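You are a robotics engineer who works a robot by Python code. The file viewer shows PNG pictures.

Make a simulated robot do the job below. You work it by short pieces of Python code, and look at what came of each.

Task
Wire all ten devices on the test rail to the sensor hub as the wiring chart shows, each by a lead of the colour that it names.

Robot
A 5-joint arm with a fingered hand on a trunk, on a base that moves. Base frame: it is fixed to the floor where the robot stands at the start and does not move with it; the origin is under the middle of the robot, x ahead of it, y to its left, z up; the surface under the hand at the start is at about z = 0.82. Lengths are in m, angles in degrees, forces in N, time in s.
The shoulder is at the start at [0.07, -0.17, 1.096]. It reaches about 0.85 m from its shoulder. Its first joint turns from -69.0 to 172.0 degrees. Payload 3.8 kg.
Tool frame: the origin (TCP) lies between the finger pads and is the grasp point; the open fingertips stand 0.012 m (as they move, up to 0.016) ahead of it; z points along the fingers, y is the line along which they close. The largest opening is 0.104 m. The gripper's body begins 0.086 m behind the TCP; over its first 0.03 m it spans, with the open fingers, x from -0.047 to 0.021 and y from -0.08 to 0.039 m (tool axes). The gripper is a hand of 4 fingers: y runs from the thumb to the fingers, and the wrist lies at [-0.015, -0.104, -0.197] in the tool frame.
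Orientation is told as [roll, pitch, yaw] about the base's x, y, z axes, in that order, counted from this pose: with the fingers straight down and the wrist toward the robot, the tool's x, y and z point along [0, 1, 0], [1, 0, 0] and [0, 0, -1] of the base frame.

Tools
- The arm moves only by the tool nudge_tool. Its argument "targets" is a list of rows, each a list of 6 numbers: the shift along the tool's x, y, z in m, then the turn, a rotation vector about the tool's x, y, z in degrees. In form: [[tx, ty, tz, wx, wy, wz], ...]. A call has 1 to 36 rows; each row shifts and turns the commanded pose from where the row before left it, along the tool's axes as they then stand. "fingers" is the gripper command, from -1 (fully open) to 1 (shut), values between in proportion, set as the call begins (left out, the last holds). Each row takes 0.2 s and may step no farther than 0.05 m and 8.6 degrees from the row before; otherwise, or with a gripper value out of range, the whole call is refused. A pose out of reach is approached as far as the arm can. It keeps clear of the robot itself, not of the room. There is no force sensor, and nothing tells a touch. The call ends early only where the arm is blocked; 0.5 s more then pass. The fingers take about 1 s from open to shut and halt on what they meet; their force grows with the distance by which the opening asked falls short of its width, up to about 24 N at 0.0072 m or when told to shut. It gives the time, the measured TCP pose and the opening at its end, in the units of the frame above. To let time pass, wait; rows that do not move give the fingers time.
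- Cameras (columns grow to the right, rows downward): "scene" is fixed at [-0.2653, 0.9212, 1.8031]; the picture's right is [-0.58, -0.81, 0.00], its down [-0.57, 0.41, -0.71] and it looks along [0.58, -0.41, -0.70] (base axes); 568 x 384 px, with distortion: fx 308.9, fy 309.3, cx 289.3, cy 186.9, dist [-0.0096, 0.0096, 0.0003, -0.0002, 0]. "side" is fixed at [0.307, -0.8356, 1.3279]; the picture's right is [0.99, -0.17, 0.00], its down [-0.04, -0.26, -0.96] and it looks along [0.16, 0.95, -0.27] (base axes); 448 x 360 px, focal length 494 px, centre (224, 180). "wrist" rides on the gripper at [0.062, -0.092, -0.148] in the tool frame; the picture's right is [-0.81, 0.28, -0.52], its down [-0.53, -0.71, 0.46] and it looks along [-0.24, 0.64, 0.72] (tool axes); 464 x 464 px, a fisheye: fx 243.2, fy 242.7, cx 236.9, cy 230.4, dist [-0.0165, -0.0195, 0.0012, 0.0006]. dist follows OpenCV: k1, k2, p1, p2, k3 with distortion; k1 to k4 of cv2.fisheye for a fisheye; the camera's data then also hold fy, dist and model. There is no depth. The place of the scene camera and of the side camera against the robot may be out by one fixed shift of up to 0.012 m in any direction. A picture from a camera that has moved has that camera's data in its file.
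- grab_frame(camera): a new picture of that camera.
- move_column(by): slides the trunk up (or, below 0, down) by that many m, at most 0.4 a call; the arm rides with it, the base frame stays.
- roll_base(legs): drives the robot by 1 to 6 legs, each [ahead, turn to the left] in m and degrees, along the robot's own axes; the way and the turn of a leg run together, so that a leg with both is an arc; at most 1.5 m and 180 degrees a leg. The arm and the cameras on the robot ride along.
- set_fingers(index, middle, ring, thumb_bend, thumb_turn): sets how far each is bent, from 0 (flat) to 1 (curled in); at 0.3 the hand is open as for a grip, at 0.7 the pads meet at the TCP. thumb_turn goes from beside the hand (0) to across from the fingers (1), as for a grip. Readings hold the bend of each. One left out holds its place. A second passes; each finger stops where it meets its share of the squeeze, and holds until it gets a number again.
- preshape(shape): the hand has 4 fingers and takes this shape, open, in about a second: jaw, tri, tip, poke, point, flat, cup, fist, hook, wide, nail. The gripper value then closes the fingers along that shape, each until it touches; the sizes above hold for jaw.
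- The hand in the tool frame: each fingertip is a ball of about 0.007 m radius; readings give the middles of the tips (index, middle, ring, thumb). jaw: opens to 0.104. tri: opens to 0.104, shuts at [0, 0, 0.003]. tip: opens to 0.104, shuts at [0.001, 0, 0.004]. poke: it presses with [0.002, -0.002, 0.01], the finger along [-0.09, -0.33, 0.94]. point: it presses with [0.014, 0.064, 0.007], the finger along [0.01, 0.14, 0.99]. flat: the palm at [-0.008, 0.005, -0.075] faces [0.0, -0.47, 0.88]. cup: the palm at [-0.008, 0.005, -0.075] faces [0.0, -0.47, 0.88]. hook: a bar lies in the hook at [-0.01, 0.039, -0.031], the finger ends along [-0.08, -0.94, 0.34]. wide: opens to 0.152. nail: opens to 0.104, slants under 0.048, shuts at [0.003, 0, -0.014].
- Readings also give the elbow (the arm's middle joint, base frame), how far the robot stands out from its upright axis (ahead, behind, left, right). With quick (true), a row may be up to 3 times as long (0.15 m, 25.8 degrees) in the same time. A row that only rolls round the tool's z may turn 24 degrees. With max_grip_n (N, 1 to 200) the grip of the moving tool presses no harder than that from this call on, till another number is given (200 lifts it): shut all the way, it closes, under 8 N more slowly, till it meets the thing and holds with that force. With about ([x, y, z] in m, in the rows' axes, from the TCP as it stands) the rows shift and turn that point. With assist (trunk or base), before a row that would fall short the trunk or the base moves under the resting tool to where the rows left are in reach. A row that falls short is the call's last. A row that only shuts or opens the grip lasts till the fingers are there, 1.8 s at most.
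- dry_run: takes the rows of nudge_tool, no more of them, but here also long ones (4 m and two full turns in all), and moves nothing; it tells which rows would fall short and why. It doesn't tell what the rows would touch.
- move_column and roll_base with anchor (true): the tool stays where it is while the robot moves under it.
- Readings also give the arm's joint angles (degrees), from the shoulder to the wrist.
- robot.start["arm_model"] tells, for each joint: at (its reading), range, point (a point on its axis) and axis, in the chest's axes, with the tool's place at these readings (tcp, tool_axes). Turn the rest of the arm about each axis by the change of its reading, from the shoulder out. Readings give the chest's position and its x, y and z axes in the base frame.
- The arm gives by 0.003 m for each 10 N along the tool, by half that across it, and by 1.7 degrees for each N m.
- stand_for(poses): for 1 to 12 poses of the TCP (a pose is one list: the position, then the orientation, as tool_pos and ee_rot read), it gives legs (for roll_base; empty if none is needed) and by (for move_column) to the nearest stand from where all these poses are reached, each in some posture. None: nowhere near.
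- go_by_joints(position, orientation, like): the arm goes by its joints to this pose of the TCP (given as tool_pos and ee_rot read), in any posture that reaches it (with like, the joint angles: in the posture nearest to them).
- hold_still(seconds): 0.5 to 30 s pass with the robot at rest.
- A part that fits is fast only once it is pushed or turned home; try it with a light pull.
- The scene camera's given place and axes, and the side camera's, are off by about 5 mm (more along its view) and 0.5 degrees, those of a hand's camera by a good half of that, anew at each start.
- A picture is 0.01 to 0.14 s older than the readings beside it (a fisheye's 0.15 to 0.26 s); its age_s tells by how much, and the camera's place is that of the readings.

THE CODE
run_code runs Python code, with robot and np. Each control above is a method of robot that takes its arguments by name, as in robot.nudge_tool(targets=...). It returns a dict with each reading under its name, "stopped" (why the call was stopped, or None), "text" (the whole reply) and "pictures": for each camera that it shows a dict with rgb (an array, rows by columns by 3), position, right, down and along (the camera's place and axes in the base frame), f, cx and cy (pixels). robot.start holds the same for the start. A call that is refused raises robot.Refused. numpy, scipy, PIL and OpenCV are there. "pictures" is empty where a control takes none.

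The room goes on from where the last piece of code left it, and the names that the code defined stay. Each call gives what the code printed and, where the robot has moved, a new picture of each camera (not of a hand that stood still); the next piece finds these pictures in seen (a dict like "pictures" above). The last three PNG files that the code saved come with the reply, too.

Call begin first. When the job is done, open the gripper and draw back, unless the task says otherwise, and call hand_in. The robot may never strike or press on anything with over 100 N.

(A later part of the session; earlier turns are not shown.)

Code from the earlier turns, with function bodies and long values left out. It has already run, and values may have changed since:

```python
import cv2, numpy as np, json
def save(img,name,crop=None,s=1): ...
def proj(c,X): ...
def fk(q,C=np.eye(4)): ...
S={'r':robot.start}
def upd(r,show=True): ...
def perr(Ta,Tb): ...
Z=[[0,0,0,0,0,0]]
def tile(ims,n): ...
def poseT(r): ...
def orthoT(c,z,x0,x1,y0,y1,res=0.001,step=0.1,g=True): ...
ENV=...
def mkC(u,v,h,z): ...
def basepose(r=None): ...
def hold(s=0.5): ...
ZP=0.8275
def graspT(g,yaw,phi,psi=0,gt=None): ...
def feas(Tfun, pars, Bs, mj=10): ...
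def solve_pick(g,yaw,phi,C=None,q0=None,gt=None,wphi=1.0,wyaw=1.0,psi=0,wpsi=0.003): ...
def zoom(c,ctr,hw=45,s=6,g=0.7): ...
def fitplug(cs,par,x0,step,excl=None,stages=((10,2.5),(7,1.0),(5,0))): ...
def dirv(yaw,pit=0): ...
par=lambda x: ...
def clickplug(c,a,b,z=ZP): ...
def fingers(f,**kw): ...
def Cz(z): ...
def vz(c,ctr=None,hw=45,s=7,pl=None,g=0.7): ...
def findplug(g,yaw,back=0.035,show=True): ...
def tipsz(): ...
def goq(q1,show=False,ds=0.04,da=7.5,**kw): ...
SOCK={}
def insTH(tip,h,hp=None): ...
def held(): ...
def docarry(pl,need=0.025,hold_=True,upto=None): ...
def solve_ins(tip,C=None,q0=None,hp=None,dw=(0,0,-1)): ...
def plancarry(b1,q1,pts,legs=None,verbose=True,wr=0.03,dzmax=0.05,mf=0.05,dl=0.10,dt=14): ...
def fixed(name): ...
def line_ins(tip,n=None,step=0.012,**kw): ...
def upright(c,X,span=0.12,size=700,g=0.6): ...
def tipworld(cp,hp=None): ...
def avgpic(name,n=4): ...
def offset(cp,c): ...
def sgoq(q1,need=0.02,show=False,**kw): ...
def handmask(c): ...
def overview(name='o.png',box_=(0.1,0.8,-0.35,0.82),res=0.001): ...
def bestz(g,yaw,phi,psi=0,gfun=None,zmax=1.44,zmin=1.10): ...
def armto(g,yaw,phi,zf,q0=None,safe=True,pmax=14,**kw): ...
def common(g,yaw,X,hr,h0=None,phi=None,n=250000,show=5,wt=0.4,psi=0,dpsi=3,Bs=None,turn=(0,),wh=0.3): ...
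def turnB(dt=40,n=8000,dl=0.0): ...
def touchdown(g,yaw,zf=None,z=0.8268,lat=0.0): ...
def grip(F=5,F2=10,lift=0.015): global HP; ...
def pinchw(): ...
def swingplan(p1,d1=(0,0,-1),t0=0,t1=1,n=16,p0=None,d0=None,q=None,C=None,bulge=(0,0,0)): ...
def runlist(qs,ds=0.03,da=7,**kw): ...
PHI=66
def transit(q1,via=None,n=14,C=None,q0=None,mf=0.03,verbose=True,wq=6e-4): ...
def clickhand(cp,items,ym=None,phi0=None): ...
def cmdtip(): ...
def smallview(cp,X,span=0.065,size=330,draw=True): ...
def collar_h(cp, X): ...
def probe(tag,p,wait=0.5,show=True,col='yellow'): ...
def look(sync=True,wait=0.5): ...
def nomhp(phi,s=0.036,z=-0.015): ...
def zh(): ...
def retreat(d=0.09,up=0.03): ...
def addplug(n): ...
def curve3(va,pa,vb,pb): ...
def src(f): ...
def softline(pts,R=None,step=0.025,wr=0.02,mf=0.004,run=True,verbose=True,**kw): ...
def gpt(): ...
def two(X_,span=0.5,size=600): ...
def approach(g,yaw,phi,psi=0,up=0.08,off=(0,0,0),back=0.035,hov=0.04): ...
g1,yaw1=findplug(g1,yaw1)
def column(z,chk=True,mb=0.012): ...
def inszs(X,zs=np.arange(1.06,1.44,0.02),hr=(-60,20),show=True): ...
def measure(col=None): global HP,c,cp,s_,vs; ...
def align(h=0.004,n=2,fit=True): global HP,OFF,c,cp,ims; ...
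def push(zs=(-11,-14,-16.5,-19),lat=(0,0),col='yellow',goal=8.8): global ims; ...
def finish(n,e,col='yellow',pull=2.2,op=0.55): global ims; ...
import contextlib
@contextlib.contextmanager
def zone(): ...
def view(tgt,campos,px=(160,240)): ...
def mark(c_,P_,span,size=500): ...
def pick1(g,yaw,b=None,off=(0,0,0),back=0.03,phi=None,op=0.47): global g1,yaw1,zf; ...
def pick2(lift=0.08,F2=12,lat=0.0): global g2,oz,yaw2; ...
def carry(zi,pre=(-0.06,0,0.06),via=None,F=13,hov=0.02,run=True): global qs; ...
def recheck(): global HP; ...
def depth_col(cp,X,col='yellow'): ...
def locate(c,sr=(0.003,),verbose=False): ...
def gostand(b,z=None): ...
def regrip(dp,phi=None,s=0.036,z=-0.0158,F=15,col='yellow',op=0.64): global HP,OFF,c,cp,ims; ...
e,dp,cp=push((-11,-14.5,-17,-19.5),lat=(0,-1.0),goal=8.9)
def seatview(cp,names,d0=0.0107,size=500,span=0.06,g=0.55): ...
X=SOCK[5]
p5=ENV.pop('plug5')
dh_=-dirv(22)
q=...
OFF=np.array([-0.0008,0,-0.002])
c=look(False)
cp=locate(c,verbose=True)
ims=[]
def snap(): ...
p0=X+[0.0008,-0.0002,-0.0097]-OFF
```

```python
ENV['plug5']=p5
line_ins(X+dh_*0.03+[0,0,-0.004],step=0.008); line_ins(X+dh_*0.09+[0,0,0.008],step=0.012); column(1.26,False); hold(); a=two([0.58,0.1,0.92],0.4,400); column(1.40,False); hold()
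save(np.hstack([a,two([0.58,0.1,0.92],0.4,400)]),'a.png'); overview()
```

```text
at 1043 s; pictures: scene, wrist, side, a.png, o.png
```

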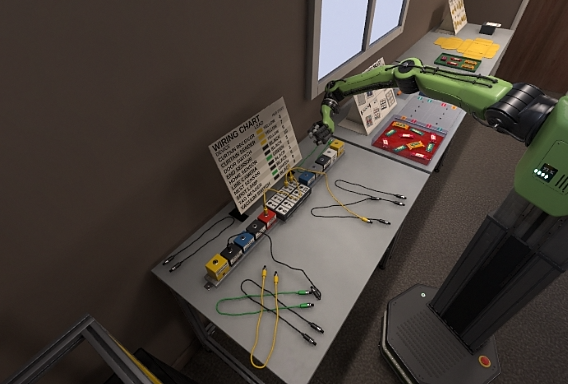

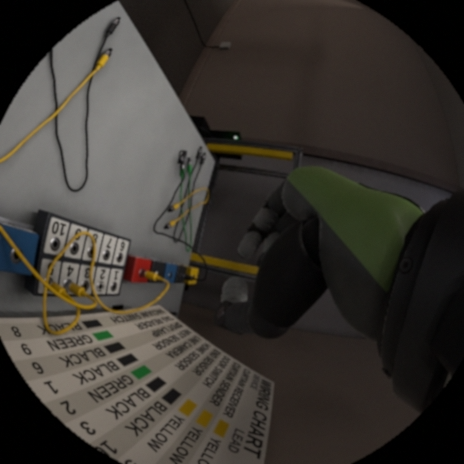

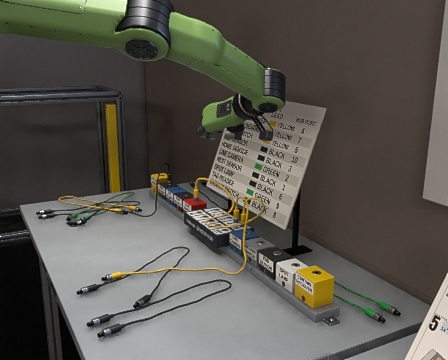

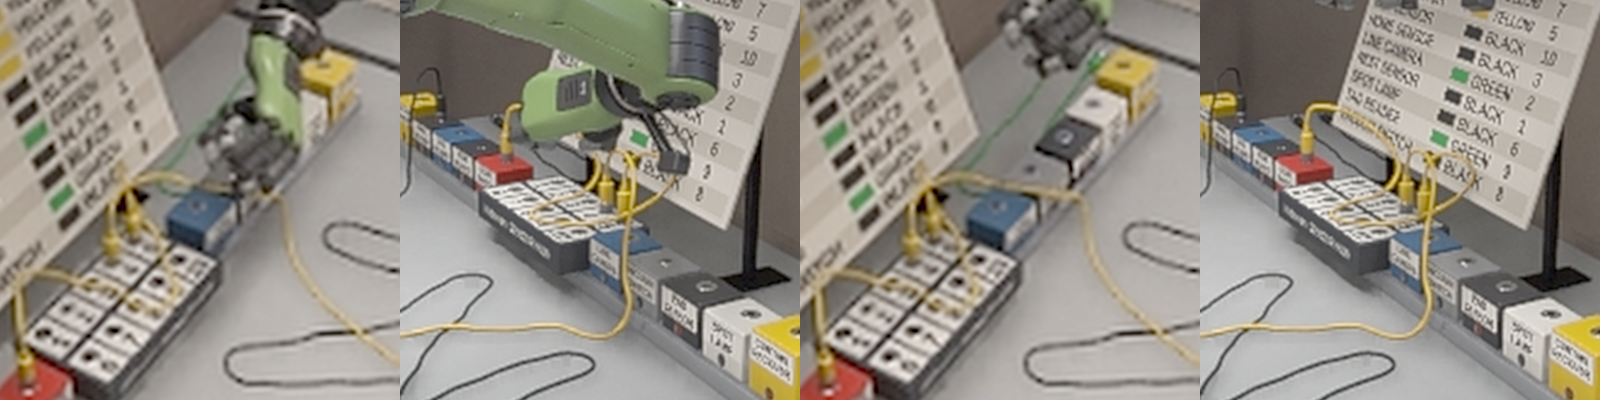

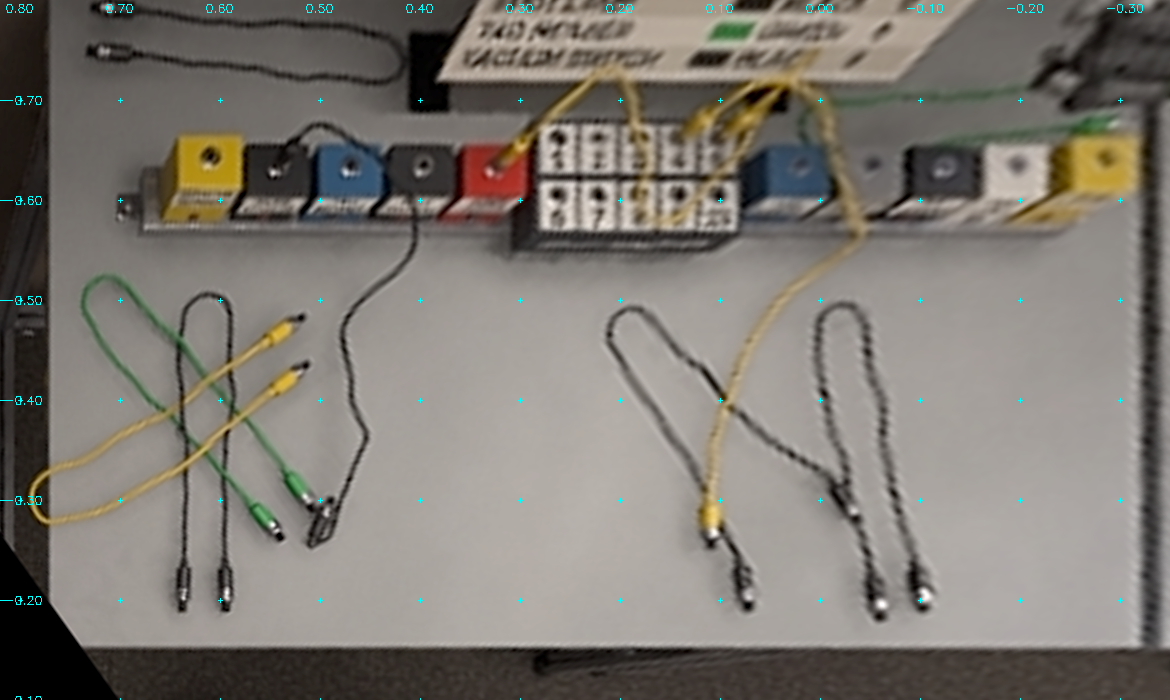

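```python
def touchdown(g,yaw,zf=None,z=0.8272,lat=0.0,refit=True):
    zf,q0=bestz(g,yaw,PHI,0)
    n=np.cross(dirv(yaw),[0,0,1.])*lat
    if zf+0.03>S['C'][2,3]: column(zf+0.03,False)
    e=armto(g+n,yaw,PHI,zf,q0,pmax=6); column(zf+0.016,False); c=look()
    if refit:
        x,e_=fitplug([c],par,[g[0],g[1],yaw],[0.0004,0.0004,1.5],handmask(c),stages=((4,0),)); print('refit',((x[:2]-g[:2])*1000).round(1),round(x[2]-yaw,1),'rms %.1f'%e_)
        if np.linalg.norm(x[:2]-g[:2])<0.003 and abs(x[2]-yaw)<5: g=np.array([x[0],x[1],ZP])*0.7+0.3*g; yaw=(x[2]+yaw)/2
    q,T,e,cs=solve_pick(np.array([g[0]+n[0],g[1]+n[1],z]),yaw,PHI,C=Cz(zf),q0=S['q'],wpsi=0.15); goq(q); print('e',e.round(1))
    column(zf+0.004,False); d=zf-S['C'][2,3]; r=robot.move_column(by=float(d)); upd(r,False); S['C']=S['C'].copy(); S['C'][2,3]+=d; S['Tc']=S['Tc'].copy(); S['Tc'][2,3]+=d
    hold(); print('stopped',r['stopped'],'tips',tipsz()[[0,3]],'lag',perr(S['Tc'],poseT(S['r']))[:3].round(1)); return g,yaw
X=SOCK['RECV']; g=np.array([0.285,0.108,ZP]); yaw=180
o=common(g,yaw,X,(-35,25),-5,wt=0.1,turn=(-30,-40,-50,-60),n=400000,wh=0.1)
pick1(g,yaw,o[0])
```

```text
base [-0.21 -0.3  94.94  1.22] psi -2.2 [-48.  87.  75.  31. 105.] | turn -40 z 1.36 h -6 dh -0.0 [ 11.  40.  53.   3. -37.] s -23.5
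base [ -0.21  -0.42 113.54   1.22] psi 0.0 [-48.  80.  49.  44. 113.] | turn -50 z 1.32 h -1 dh -1.0 [ 14.  42.  55.  -4. -35.] s -23.4
base [-0.21 -0.3  94.94  1.22] psi -2.2 [-48.  87.  75.  31. 105.] | turn -40 z 1.32 h -6 dh -0.9 [  7.  44.  64.  -5. -32.] s -23.2
base [ -0.21  -0.42 113.54   1.22] psi 0.0 [-48.  80.  49.  44. 113.] | turn -50 z 1.28 h -3 dh -2.3 [ 10.  46.  65. -13. -30.] s -22.9
base [-0.21 -0.3  94.94  1.22] psi -2.2 [-48.  87.  75.  31. 105.] | turn -40 z 1.28 h -7 dh -2.2 [  4.  48.  72. -12. -27.] s -22.6
legs [[0.0, 21.095], [-0.361, 0.0], [0.0, 8.748]] clear 0.110 free 0.017 end [-0.2102 -0.3017 94.9433]
t 1052.4 stop None tcp [0.2809 0.1132 1.0542] open 0.0208 q [-48.1  87.   75.   30.9 105.6] chest [-0.2088 -0.3021  1.46  ] hd 95.11
open 0.0272 tips [[0.0026, 0.0208, -0.0139], [-0.0091, -0.0023, -0.0475]] [0.002, -0.0212, -0.0153]
z 1.224 psi -3.4 [-47.  85.  75.  31. 104.]
plug [  0.2884   0.1125 189.2288] rms 12.2
shift [3.4 4.5 0. ] 9.2 hover q [-39.  75.  67.  37.  93.] pick q [-32.  68.  65.  46.  80.] [-26.6   2.6  -2.8] {'f': -0.014, 'b': 0.041, 'a': 0.058, 's': 0.264}
at 1057 s; pictures: scene, wrist, side, p.png
```

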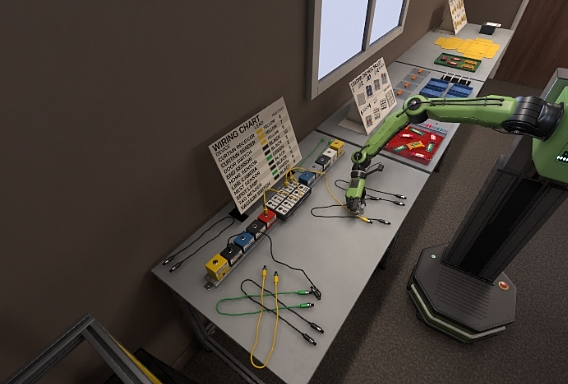

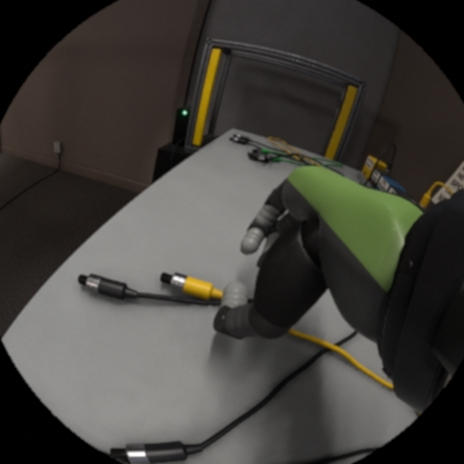

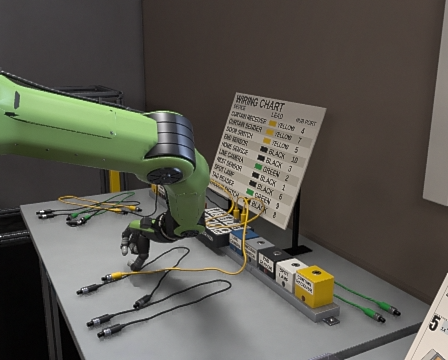

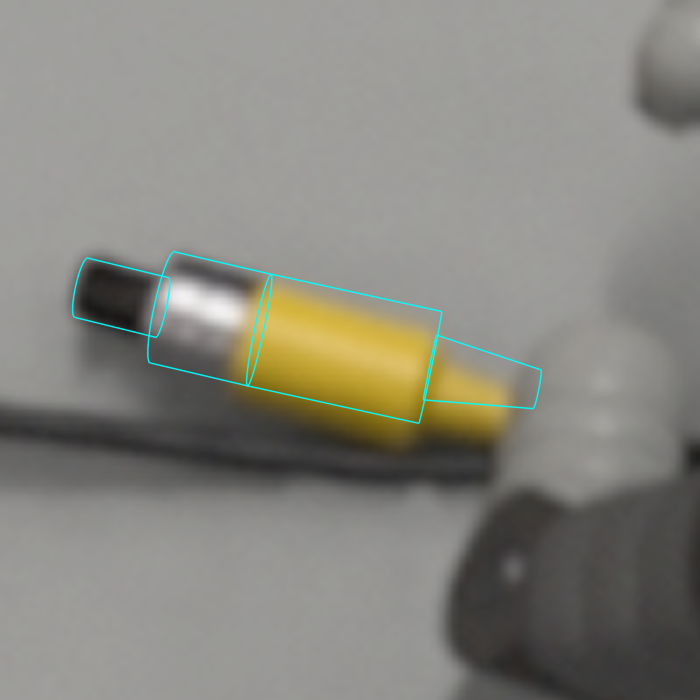

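```python
im,f_,fi_=zoom(c:=look(),proj(c,g1),50,7)
x=clickplug(c,fi_(np.array([80,283.])),fi_(np.array([510,415.]))); print(x)
g=np.array([x[0],x[1],ZP]); yaw=x[2]
Rg=graspT(g,178,PHI,-3)[:3,:3]
softline([g+[0,0.002,0.03]],R=Rg,step=0.01); print(tipsz())
softline([g+[0,0.002,0.008]],R=Rg,step=0.006); hold(); print(tipsz())
softline([g+[0.002,0.05,0.008]],R=graspT(g,174,PHI,-3)[:3,:3],step=0.006); print(tipsz())
softline([g+[0.002,0.044,0.012],g+[0.03,0.044,0.045]],step=0.01)
g1,yaw1=findplug(g+[0.002,0.04,0],172)
```

```text
[   0.2883    0.1097 -176.6518]
softline end [-46.  82.  77.  24. 102.] [0.288 0.112 0.858] x [-0.93  0.03  0.37] z [-0.37  0.11 -0.92] clear 0.077 self 0.277 f 0.029
[0.8581 0.8826 0.8838 0.8555]
softline end [-42.  76.  79.  16.  96.] [0.288 0.111 0.836] x [-0.94  0.08  0.32] z [-0.3   0.19 -0.93] clear 0.059 self 0.276 f 0.005
[0.8382 0.8624 0.8643 0.8331]
softline end [-31.  67.  81.   3.  93.] [0.29  0.159 0.839] x [-0.91  0.24  0.33] z [-0.23  0.37 -0.9 ] clear 0.060 self 0.261 f 0.003
[0.8451 0.8652 0.8659 0.8348]
softline end [-37.  78.  76.  14. 105.] [0.318 0.154 0.872] x [-0.91  0.19  0.37] z [-0.31  0.29 -0.91] clear 0.063 self 0.264 f 0.039
plug [  0.3023   0.1538 174.8388] rms 10.7
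at 1065 s; pictures: scene, wrist, side, p.png
```

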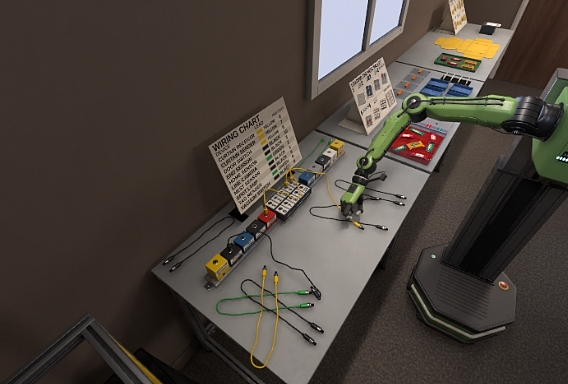

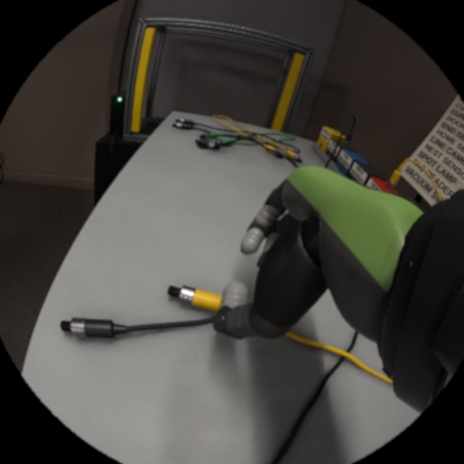

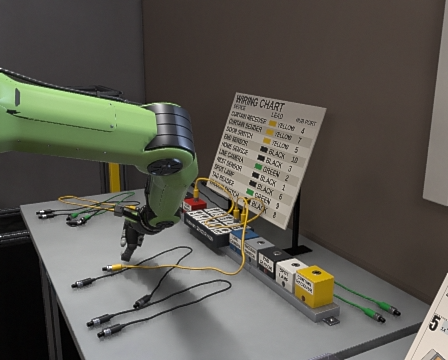

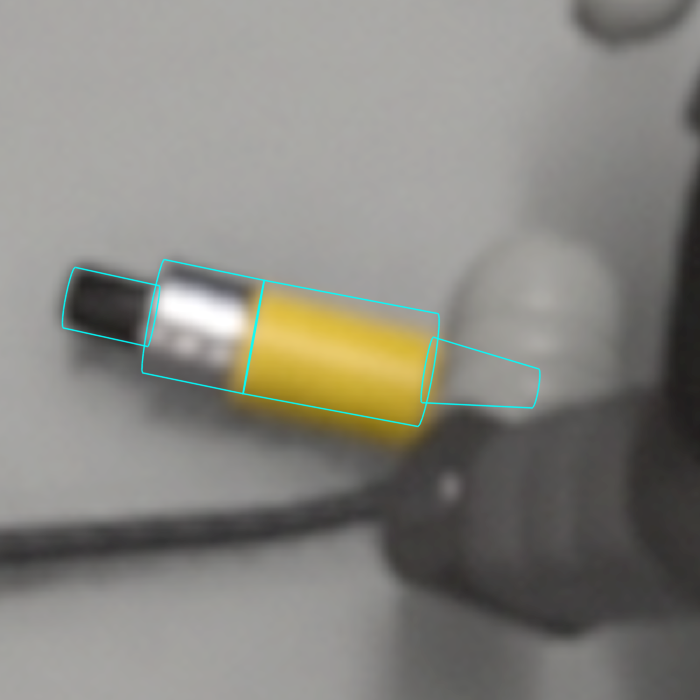

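```python
im,f_,fi_=zoom(c:=look(),proj(c,g1),50,7)
x=clickplug(c,fi_(np.array([68,295.])),fi_(np.array([432,388.]))); print(x)
g=np.array([x[0],x[1],ZP]); yaw=x[2]%360
p=g+dirv(yaw)*0.028+[0,0.007,0]
Rg=graspT(g,172,PHI,0)[:3,:3]
softline([p+[0,0,0.03]],R=Rg,step=0.01,wr=0.05); print(tipsz())
softline([p+[0,0,0.004]],R=Rg,step=0.006,wr=0.05); hold(); print(tipsz())
dz_=0.8285-tipsz()[3]; print(dz_)
if dz_<0: softline([gpt()+[0,0,max(dz_,-0.004)]],R=Rg,step=0.006,wr=0.05,mf=-0.01); hold(); print(tipsz())
c=look(); save(vz(c,proj(c,g),70,5),'a.png')
```

```text
[  0.3017   0.1517 171.1971]
softline end [-36.  75.  85.   5. 100.] [0.273 0.159 0.861] x [-0.92  0.18  0.35] z [-0.28  0.3  -0.91] clear 0.083 self 0.274 f 0.027
[0.8632 0.8846 0.8856 0.8551]
softline end [-31.  66.  83.   3.  93.] [0.273 0.159 0.839] x [-0.92  0.21  0.34] z [-0.25  0.37 -0.89] clear 0.061 self 0.260 f 0.003
[0.8438 0.8633 0.8638 0.8329]
-0.004418322170691602
softline end [-32.  66.  83.   4.  92.] [0.273 0.155 0.837] x [-0.92  0.19  0.34] z [-0.26  0.36 -0.9 ] clear 0.060 self 0.260 f 0.002
[0.8446 0.8642 0.8647 0.8343]
at 1070 s; pictures: scene, wrist, side, a.png
```

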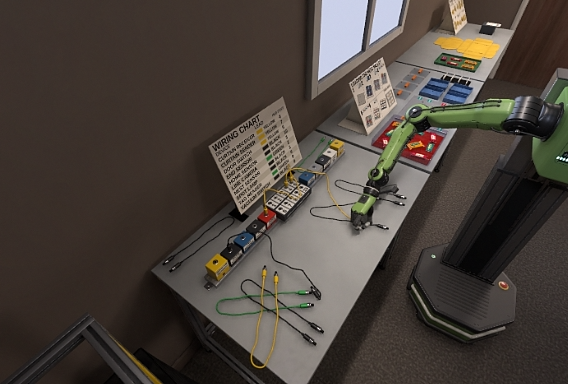

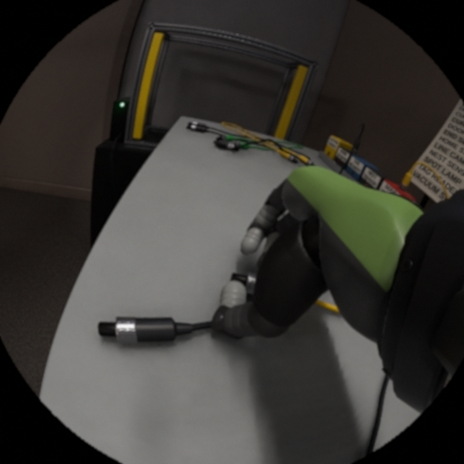

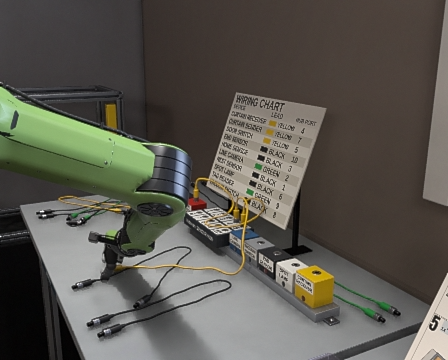

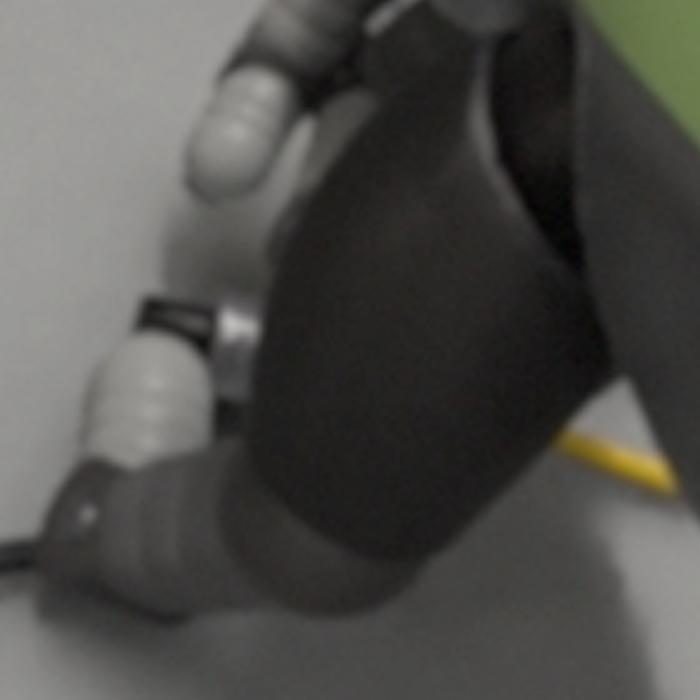

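```python
p=gpt(); Rn=S['Tc'][:3,:3].copy()
softline([p+[0,-0.007,0]],R=Rn,step=0.004,wr=0.05,mf=-0.01,tol=0.01)
softline([p+[-0.012,-0.022,-0.0005],p+[-0.012,-0.035,-0.001]],R=Rn,step=0.004,wr=0.05,mf=-0.01,tol=0.01); print(tipsz())
column(S['C'][2,3]+0.05,False); softline([g+[0.035,0.0,0.06]],R=Rg)
c=look(); save(orthoT(c,ZP,0.18,0.42,0.03,0.27,0.0004,0.02),'a.png')
```

```text
softline end [-34.  68.  83.   6.  94.] [0.273 0.149 0.838] x [-0.92  0.18  0.35] z [-0.28  0.34 -0.9 ] clear 0.061 self 0.262 f 0.004
softline end [-40.  73.  84.  11.  99.] [0.261 0.122 0.836] x [-0.91  0.14  0.39] z [-0.35  0.24 -0.9 ] clear 0.055 self 0.265 f 0.004
[0.8384 0.8604 0.8608 0.832 ]
softline end [-30.  67.  72.  10.  92.] [0.336 0.151 0.888] x [-0.92  0.24  0.3 ] z [-0.19  0.38 -0.9 ] clear 0.107 self 0.262 f 0.051
at 1077 s; pictures: scene, wrist, side, a.png
```

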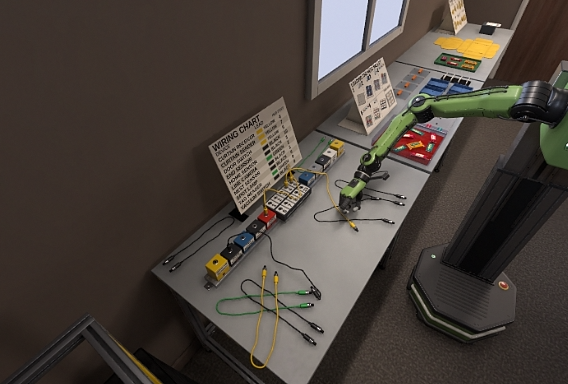

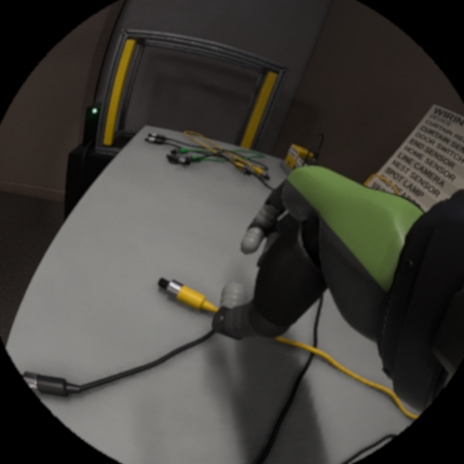

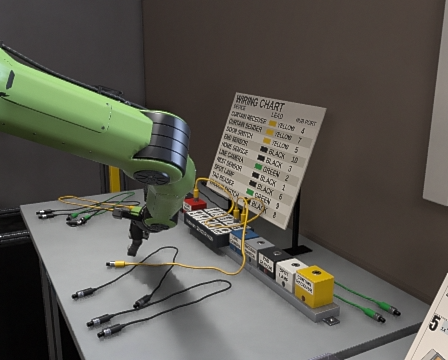

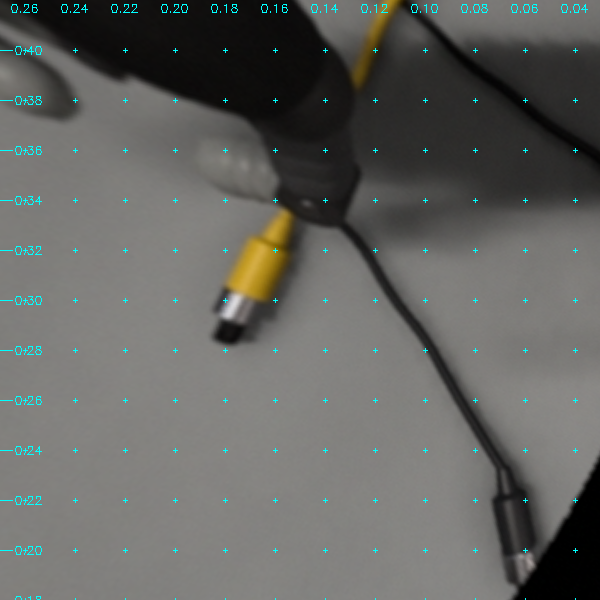

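```python
g,yaw=findplug(np.array([0.315,0.167,ZP]),155,show=False)
o=common(g,yaw,X,(-35,25),-5,wt=0.5,turn=(-20,-30,-40,-50,-60),Bs=turnB(30,60000,0.15),wh=0.1,dpsi=2)
```

```text
plug [  0.3149   0.1668 157.0137] rms 11.4
base [-0.21 -0.26 93.46  1.23] psi 0.1 [-47.  87.  80.  12. 122.] | turn -40 z 1.32 h -7 dh -0.1 [  4.  47.  63.  -2. -29.] s -26.2
base [-0.22 -0.21 90.81  1.25] psi 0.3 [-48.  83.  81.  12. 116.] | turn -40 z 1.28 h -9 dh 0.2 [ -1.  53.  70.  -6. -21.] s -26.0
base [-0.21 -0.26 93.46  1.23] psi 0.1 [-47.  87.  80.  12. 122.] | turn -40 z 1.28 h -7 dh -1.0 [  0.  52.  72.  -8. -23.] s -25.9
base [-0.21 -0.27 95.62  1.23] psi -0.0 [-47.  85.  77.  12. 122.] | turn -40 z 1.32 h -4 dh 0.9 [  2.  48.  63.   0. -27.] s -25.8
base [-0.21 -0.27 95.62  1.23] psi -0.0 [-47.  85.  77.  12. 122.] | turn -40 z 1.28 h -3 dh 1.6 [ -2.  54.  71.  -5. -20.] s -25.7
at 1077 s; pictures: scene, wrist, side
```

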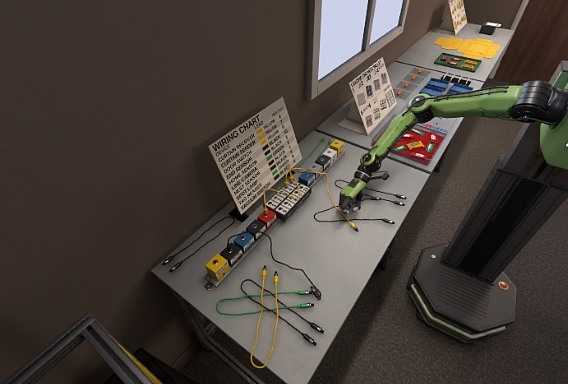

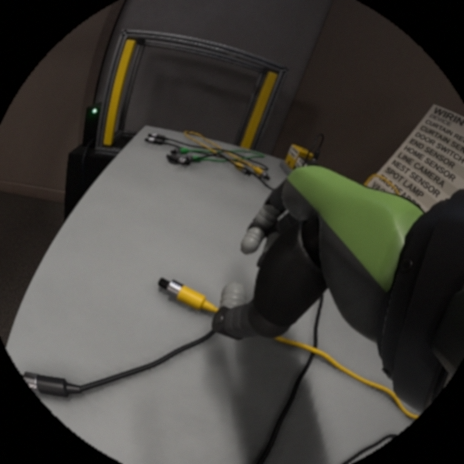

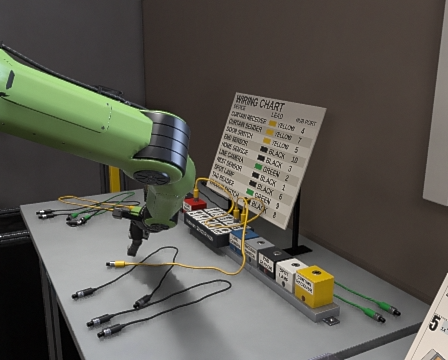

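```python
import io
def quiet(f,*a,**k):
    with contextlib.redirect_stdout(io.StringIO()): return f(*a,**k)
def bestof(o,g,yaw,w=0.6):
    sc=[]
    for r in o:
        C=mkC(*r[:4]); d=[abs(solve_pick(g+dg,yaw+dy,PHI,C=C,q0=r[5:10],wpsi=0.003)[2][0]) for dy,dg in ((3,0),(-3,0),(0,np.array([0,0,0.006])),(0,np.array([0,0,-0.006])))]; sc.append(max(d))
    sc=np.array(sc); k=np.argsort(o[:,19]+w*sc)
    for j in k[:3]: r=o[j]; print('base',r[:4].round(2),'psi %.1f'%r[4],r[5:10].round(0),'| turn %d z %.2f h %.0f dh %.1f'%tuple(r[10:14]),r[14:19].round(0),'s %.1f sens %.1f'%(r[19],sc[j]))
    return o[k[0]]
o=quiet(common,g,yaw,X,(-35,25),-5,wt=0.5,turn=(-30,-40,-50,-60),Bs=turnB(30,60000,0.15),wh=0.1,dpsi=2,show=30)
b=bestof(o,g,yaw); pick1(g,yaw,b)
```

```text
base [-0.21 -0.27 94.65  1.23] psi -0.7 [-46.  85.  79.  12. 121.] | turn -40 z 1.24 h -5 dh 0.2 [ -4.  59.  79. -12. -15.] s -26.6 sens 4.2
base [ -0.21  -0.3  106.65   1.28] psi 0.3 [-45.  73.  63.  19. 118.] | turn -50 z 1.28 h -3 dh -0.3 [ -0.  52.  72.  -8. -22.] s -25.3 sens 2.3
base [-0.21 -0.26 94.19  1.23] psi -0.9 [-46.  85.  79.  12. 120.] | turn -40 z 1.24 h -5 dh 0.2 [ -4.  59.  78. -12. -15.] s -26.3 sens 4.2
legs [[0.033, 0.0], [0.0, -0.427]] clear 0.205 free 0.022 end [-0.213  -0.2652 94.6583]
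t 1082.1 stop None tcp [0.3106 0.1663 1.0461] open 0.0297 q [-46.4  85.4  78.7  11.7 120.9] chest [-0.2127 -0.2694  1.4596] hd 94.71
open 0.0297 tips [[0.0026, 0.0208, -0.0139], [-0.0091, -0.0023, -0.0475]] [0.0023, -0.021, -0.0146]
z 1.228 psi -1.1 [-46.  85.  79.  11. 120.]
plug [  0.3141   0.1654 155.6059] rms 10.7
shift [-0.8 -1.5  0. ] -1.4 hover q [-45.  83.  73.  16. 118.] pick q [-47.  86.  79.  11. 123.] [ 0.4 -0.   0. ] {'f': -0.0, 'b': 0.043, 'a': 0.12, 's': 0.284}
at 1087 s; pictures: scene, wrist, side, p.png
```

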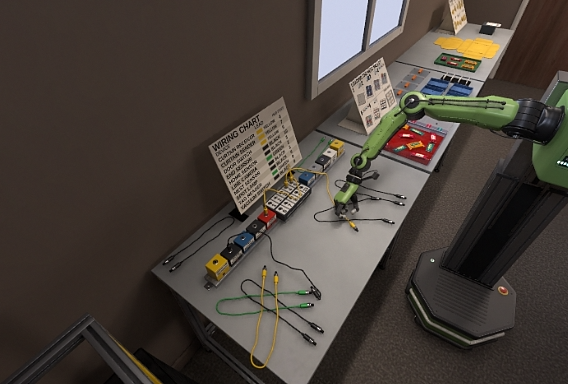

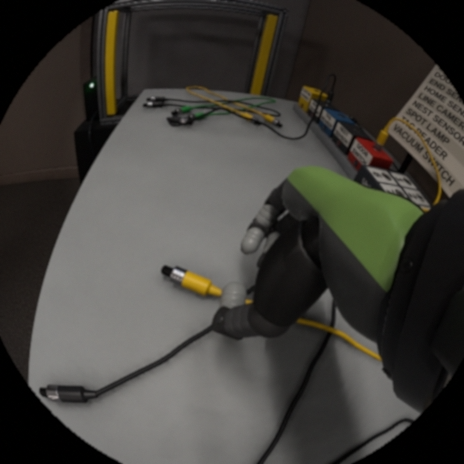

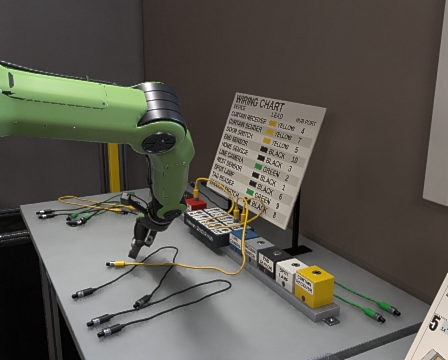

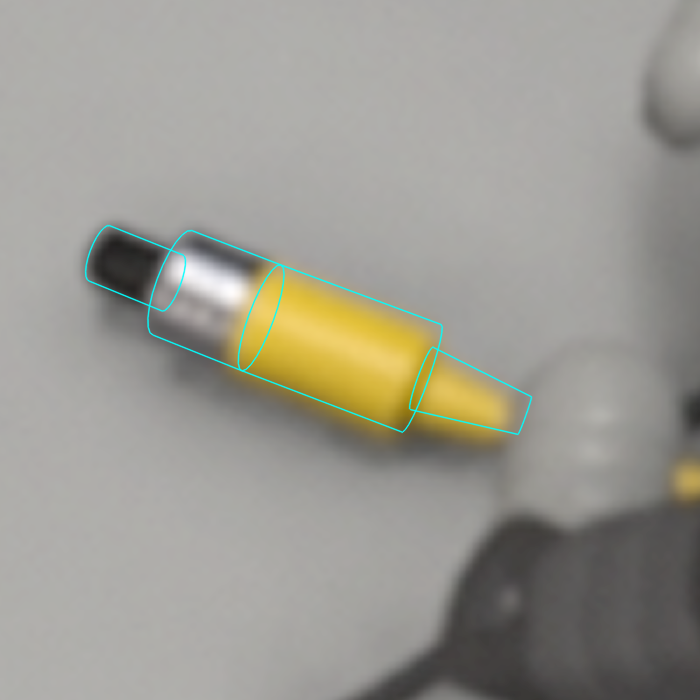

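```python
yaw1-=1.5
pick2(0.06)
```

```text
z 1.232 psi -0.3 [-46.  85.  80.   9. 123.]
refit [-0.  -0.7] 0.4 rms 9.0
e [-0.4  0.1 -0.1]
stopped None tips [0.8286 0.8291] lag [0.7 1.1 2. ]
open 0.0152 tips [[0.0031, 0.0116, -0.0139], [-0.009, -0.0041, -0.0475]] [0.0025, -0.0161, -0.0156]
hand fit tip [ 0.0324 -0.0019  0.0019] phi 65.0 skew 0.0 pinch at s=0.0346 y=-0.0019 z=-0.0127 rms 11.5 tips z -0.0140 -0.0152 sep 0.0236
opening 0.0095
hand fit tip [ 0.0327 -0.0019  0.0016] phi 67.4 skew 0.0 pinch at s=0.0343 y=-0.0019 z=-0.0116 rms 10.4 tips z -0.0140 -0.0152 sep 0.0236
0.0095
at 1096 s; pictures: scene, wrist, side, a.png
```

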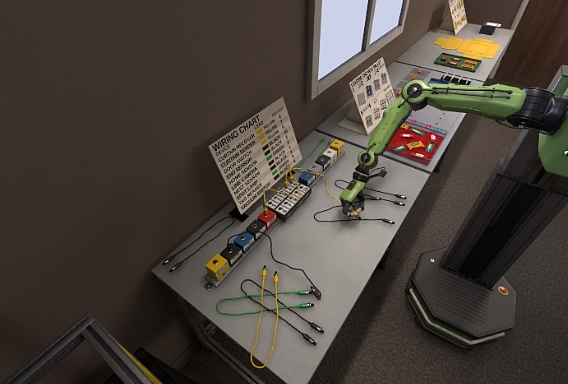

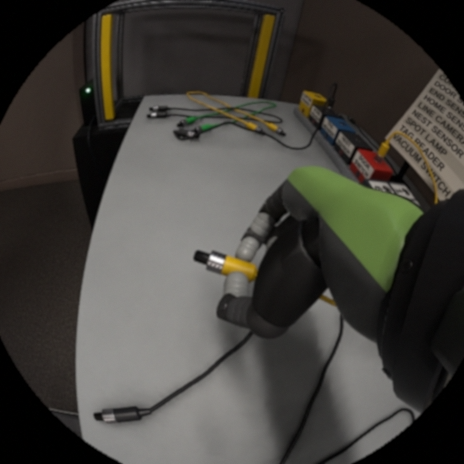

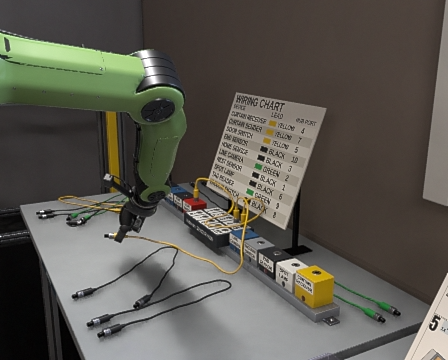

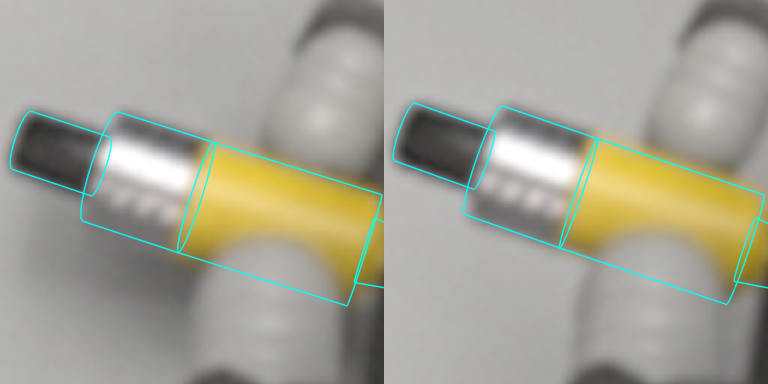

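```python
def planto(X,turn,zi,pre,mids,h0=-5,dt=8,anchor=None,dfw=0.0):
    b0=basepose(); b1=b0.copy(); b1[2]+=turn; b1[3]=zi; Bs=b1[None]
    hs,q=feas(lambda h:insTH(X+[0,0,-0.01],h),np.arange(h0-30,h0+31,4),Bs,mj=5); q=q[0]; print('h',hs,q.round(0)); C1=mkC(*b1)
    for t in (0.25,0.5,0.75,1): q=solve_ins(X+np.array(pre)*t,C1,q)
    pts=[S['Tc'][:3,3]]+list(mids)+[fk(q,C1)[:3,3]]
    with zone(): pl=plancarry(b1,q,pts,legs=[[0,turn]],dt=dt,mf=0.03)
    if anchor is not None: print('max dist to anchor %.3f'%np.linalg.norm(pl['trace']-anchor,axis=1).max())
    return pl
pl=planto(X,-42,1.30,(-0.085,0.05,0.07),[(0.40,0.06,0.98)],anchor=SOCK[4]+[0,0,0.05],dt=6)
```

```text
h [-14.6704] [  7.  45.  71. -19. -26.]
0 [ 0. -6.] z 1.31 [-45.  87.  79.  12. 116.] [0.3  0.18 0.9 ] [0.35 0.12 0.9 ] rot 6 d [-0.9  0.3 -0.1] clr 0.077
1 [ 0. -6.] z 1.30 [-42.  89.  79.  19. 102.] [0.34 0.15 0.93] [0.38 0.09 0.93] rot 18 d [-1.   0.2 -0.2] clr 0.091
2 [ 0. -6.] z 1.30 [-38.  90.  79.  24.  87.] [0.37 0.11 0.96] [0.41 0.05 0.96] rot 29 d [-0.9  0.1 -0.3] clr 0.108
3 [ 0. -6.] z 1.30 [-35.  89.  83.  18.  69.] [0.41 0.07 0.97] [0.44 0.01 0.97] rot 32 d [-0.8  0.1 -0.6] clr 0.092
4 [ 0. -6.] z 1.30 [-25.  77. 108. -37.  38.] [0.44 0.02 0.98] [ 0.47 -0.05  0.98] rot 15 d [-0.4  0.2 -0.9] clr 0.093
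5 [ 0. -6.] z 1.30 [-16.  66. 107. -39.  16.] [ 0.47 -0.04  0.99] [ 0.49 -0.11  0.99] rot 10 d [-0.2  0.2 -1. ] clr 0.071
6 [ 0. -6.] z 1.30 [ -7.  57. 104. -39.  -6.] [ 0.5  -0.08  0.99] [ 0.52 -0.16  0.99] rot 4 d [-0.1  0.1 -1. ] clr 0.045
steps 7 worst 0.045 last 0.038 dq [  5.  -5.  -2.  -1. -12.] box [ 0.3  -0.16  0.89] [0.52 0.18 0.99]
max dist to anchor 0.366
at 1096 s; pictures: none, as the robot has not moved
```

```python
robot.nudge_tool(targets=Z,fingers=1.0,max_grip_n=13)
ok=docarry(pl); print(ok)
if ok:
    goq(pl['q1'],ds=0.02,da=6); recheck(); save(two([0.58,-0.02,0.92],0.5),'a.png'); oz=inszs(X,np.arange(1.22,1.42,0.04))
```

```text
t 1117.1 stop None tcp [ 0.5204 -0.1603  0.9917] open 0.0077 q [ -7.8  56.7 104.2 -39.4  -5.6] chest [-0.2134 -0.2684  1.2999] hd 52.75
True
hand fit tip [ 0.0343 -0.0024 -0.0009] phi 72.4 skew 0.0 pinch at s=0.0349 y=-0.0024 z=-0.0115 rms 3.3 tips z -0.0130 -0.0151 sep 0.0239
z 1.22 h -7 dh -4.4 [ -1.  57.  82. -17. -20.] f 0.016 yR b 0.043 a 0.071 s 0.237 side 0.005
z 1.26 h -5 dh -1.5 [  1.  52.  76. -10. -25.] f 0.016 yR b 0.042 a 0.075 s 0.222 side 0.005
z 1.30 h -5 dh -0.4 [  4.  47.  68.  -3. -31.] f 0.016 yR b 0.041 a 0.077 s 0.205 side 0.005
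z 1.34 h -5 dh 0.2 [  7.  42.  58.   3. -36.] f 0.016 yR b 0.041 a 0.078 s 0.189 side 0.005
z 1.38 h -6 dh 0.9 [ 13.  38.  45.  12. -42.] f 0.016 yR b 0.044 a 0.079 s 0.174 side 0.005
at 1119 s; pictures: scene, wrist, side, h.png, a.png
```

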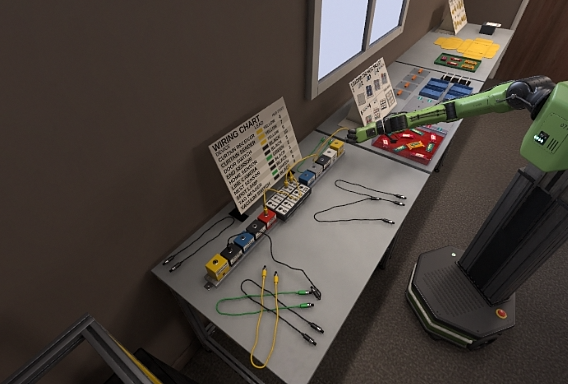

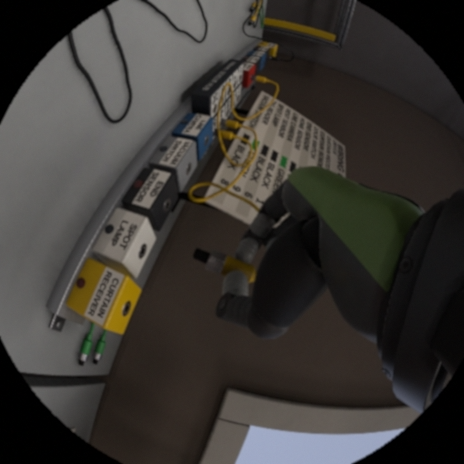

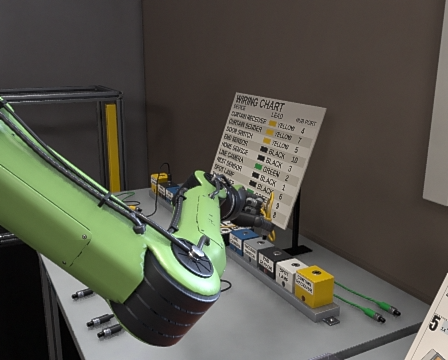

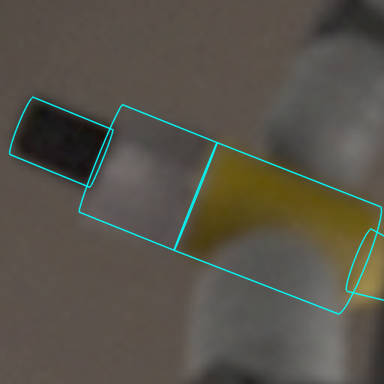

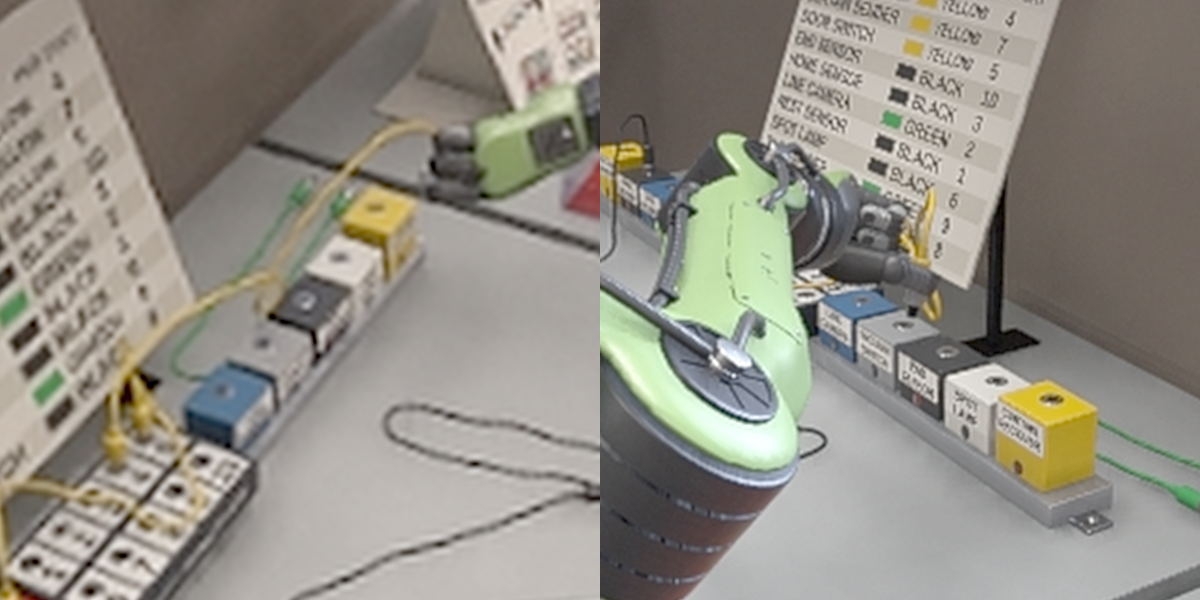

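```python
column(1.33,False); line_ins(X+[0.0,0.01,0.06],step=0.015); line_ins(X+[0,0,0.02]); measure()
```

```text
pnp n 8 inl 7 med 0.16 corr [-2.25  0.13 -2.42 -0.01 -0.13 -0.12]
hand fit tip [ 0.0333 -0.0021  0.0016] phi 72.4 skew 0.0 pinch at s=0.0338 y=-0.0021 z=-0.0086 rms 2.8 tips z -0.0130 -0.0150 sep 0.0234
open 0.0076 q [  3.  47.  68.  -3. -31.] tip err [ 0.6 -0.4 18.1] d [ 0.005 -0.003 -1.   ]
at 1124 s; pictures: scene, wrist, side, a.png
```

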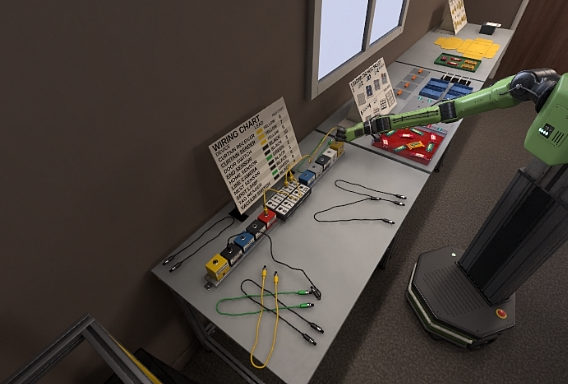

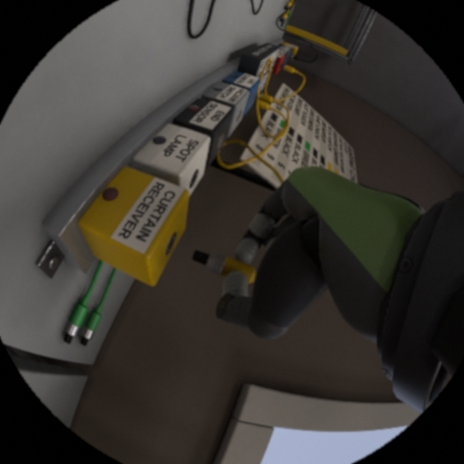

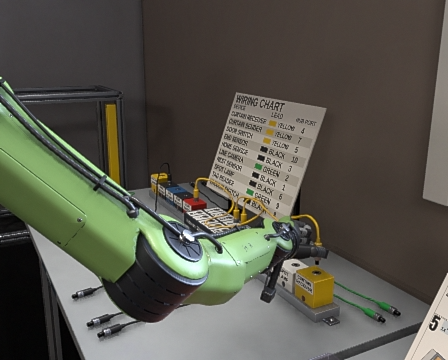

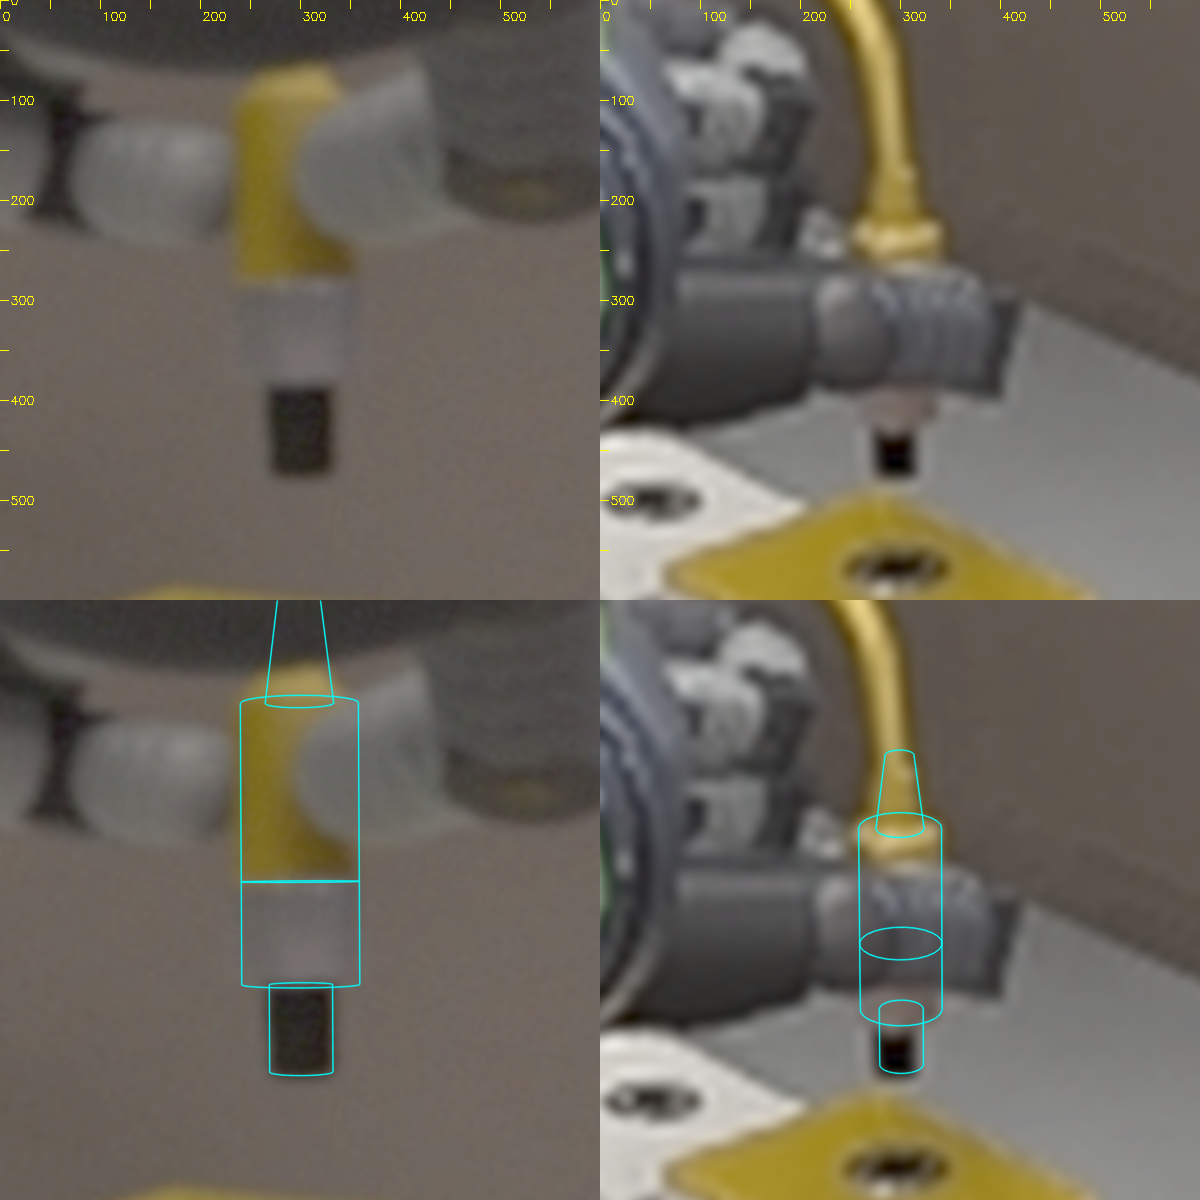

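```python
def feed(col,zs=(0.5,-3,-7),F=15,lat0=(0,0)):
    global e,dp,cp
    robot.nudge_tool(targets=Z,fingers=1.0,max_grip_n=F); y=S['Tc'][:2,1]/np.linalg.norm(S['Tc'][:2,1])
    for z_ in zs:
        l=np.array(lat0)-y*max(0,-z_-3)*0.2; e,dp,cp=probe('in',(round(float(l[0]),1),round(float(l[1]),1),z_),col=col)
    return l-0.6*e[:2]
e=align(0.005,2); lat=feed('yellow',lat0=(0.3,0)); save(tile(ims,3),'a.png')
```

```text
hand fit tip [ 0.0334 -0.0021  0.0016] phi 72.3 skew 0.0 pinch at s=0.0340 y=-0.0021 z=-0.0088 rms 2.4 tips z -0.0130 -0.0150 sep 0.0234
tip err [ 1.3 -0.9  6.2] d [ 0.004  0.004 -1.   ] OFF [-2.  -0.2 -2.1]
hand fit tip [ 0.0334 -0.0021  0.0016] phi 72.3 skew 0.0 pinch at s=0.0340 y=-0.0021 z=-0.0088 rms 2.7 tips z -0.0130 -0.0150 sep 0.0234
tip err [-0.4 -0.4  4.7] d [ 0.002  0.003 -1.   ] OFF [-0.6 -1.2 -0.7]
in (0.3, 0.0, 0.5) hand [ 0.1 -0.   0.2] depth -0.8 open 0.0081 [0.004, 0.0096, -0.013] [0.0034, -0.0138, -0.015]
in (0.3, 0.0, -3) hand [-0.1  1.7 -1.7] depth 0.1 open 0.0076 [0.0028, 0.01, -0.0122] [0.0034, -0.0138, -0.015]
in (0.2, -0.8, -7) hand [ 0.2  0.5 -2.3] depth 0.1 open 0.0075 [0.0028, 0.01, -0.0122] [0.0025, -0.014, -0.0144]
at 1130 s; pictures: scene, wrist, side, a.png
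```

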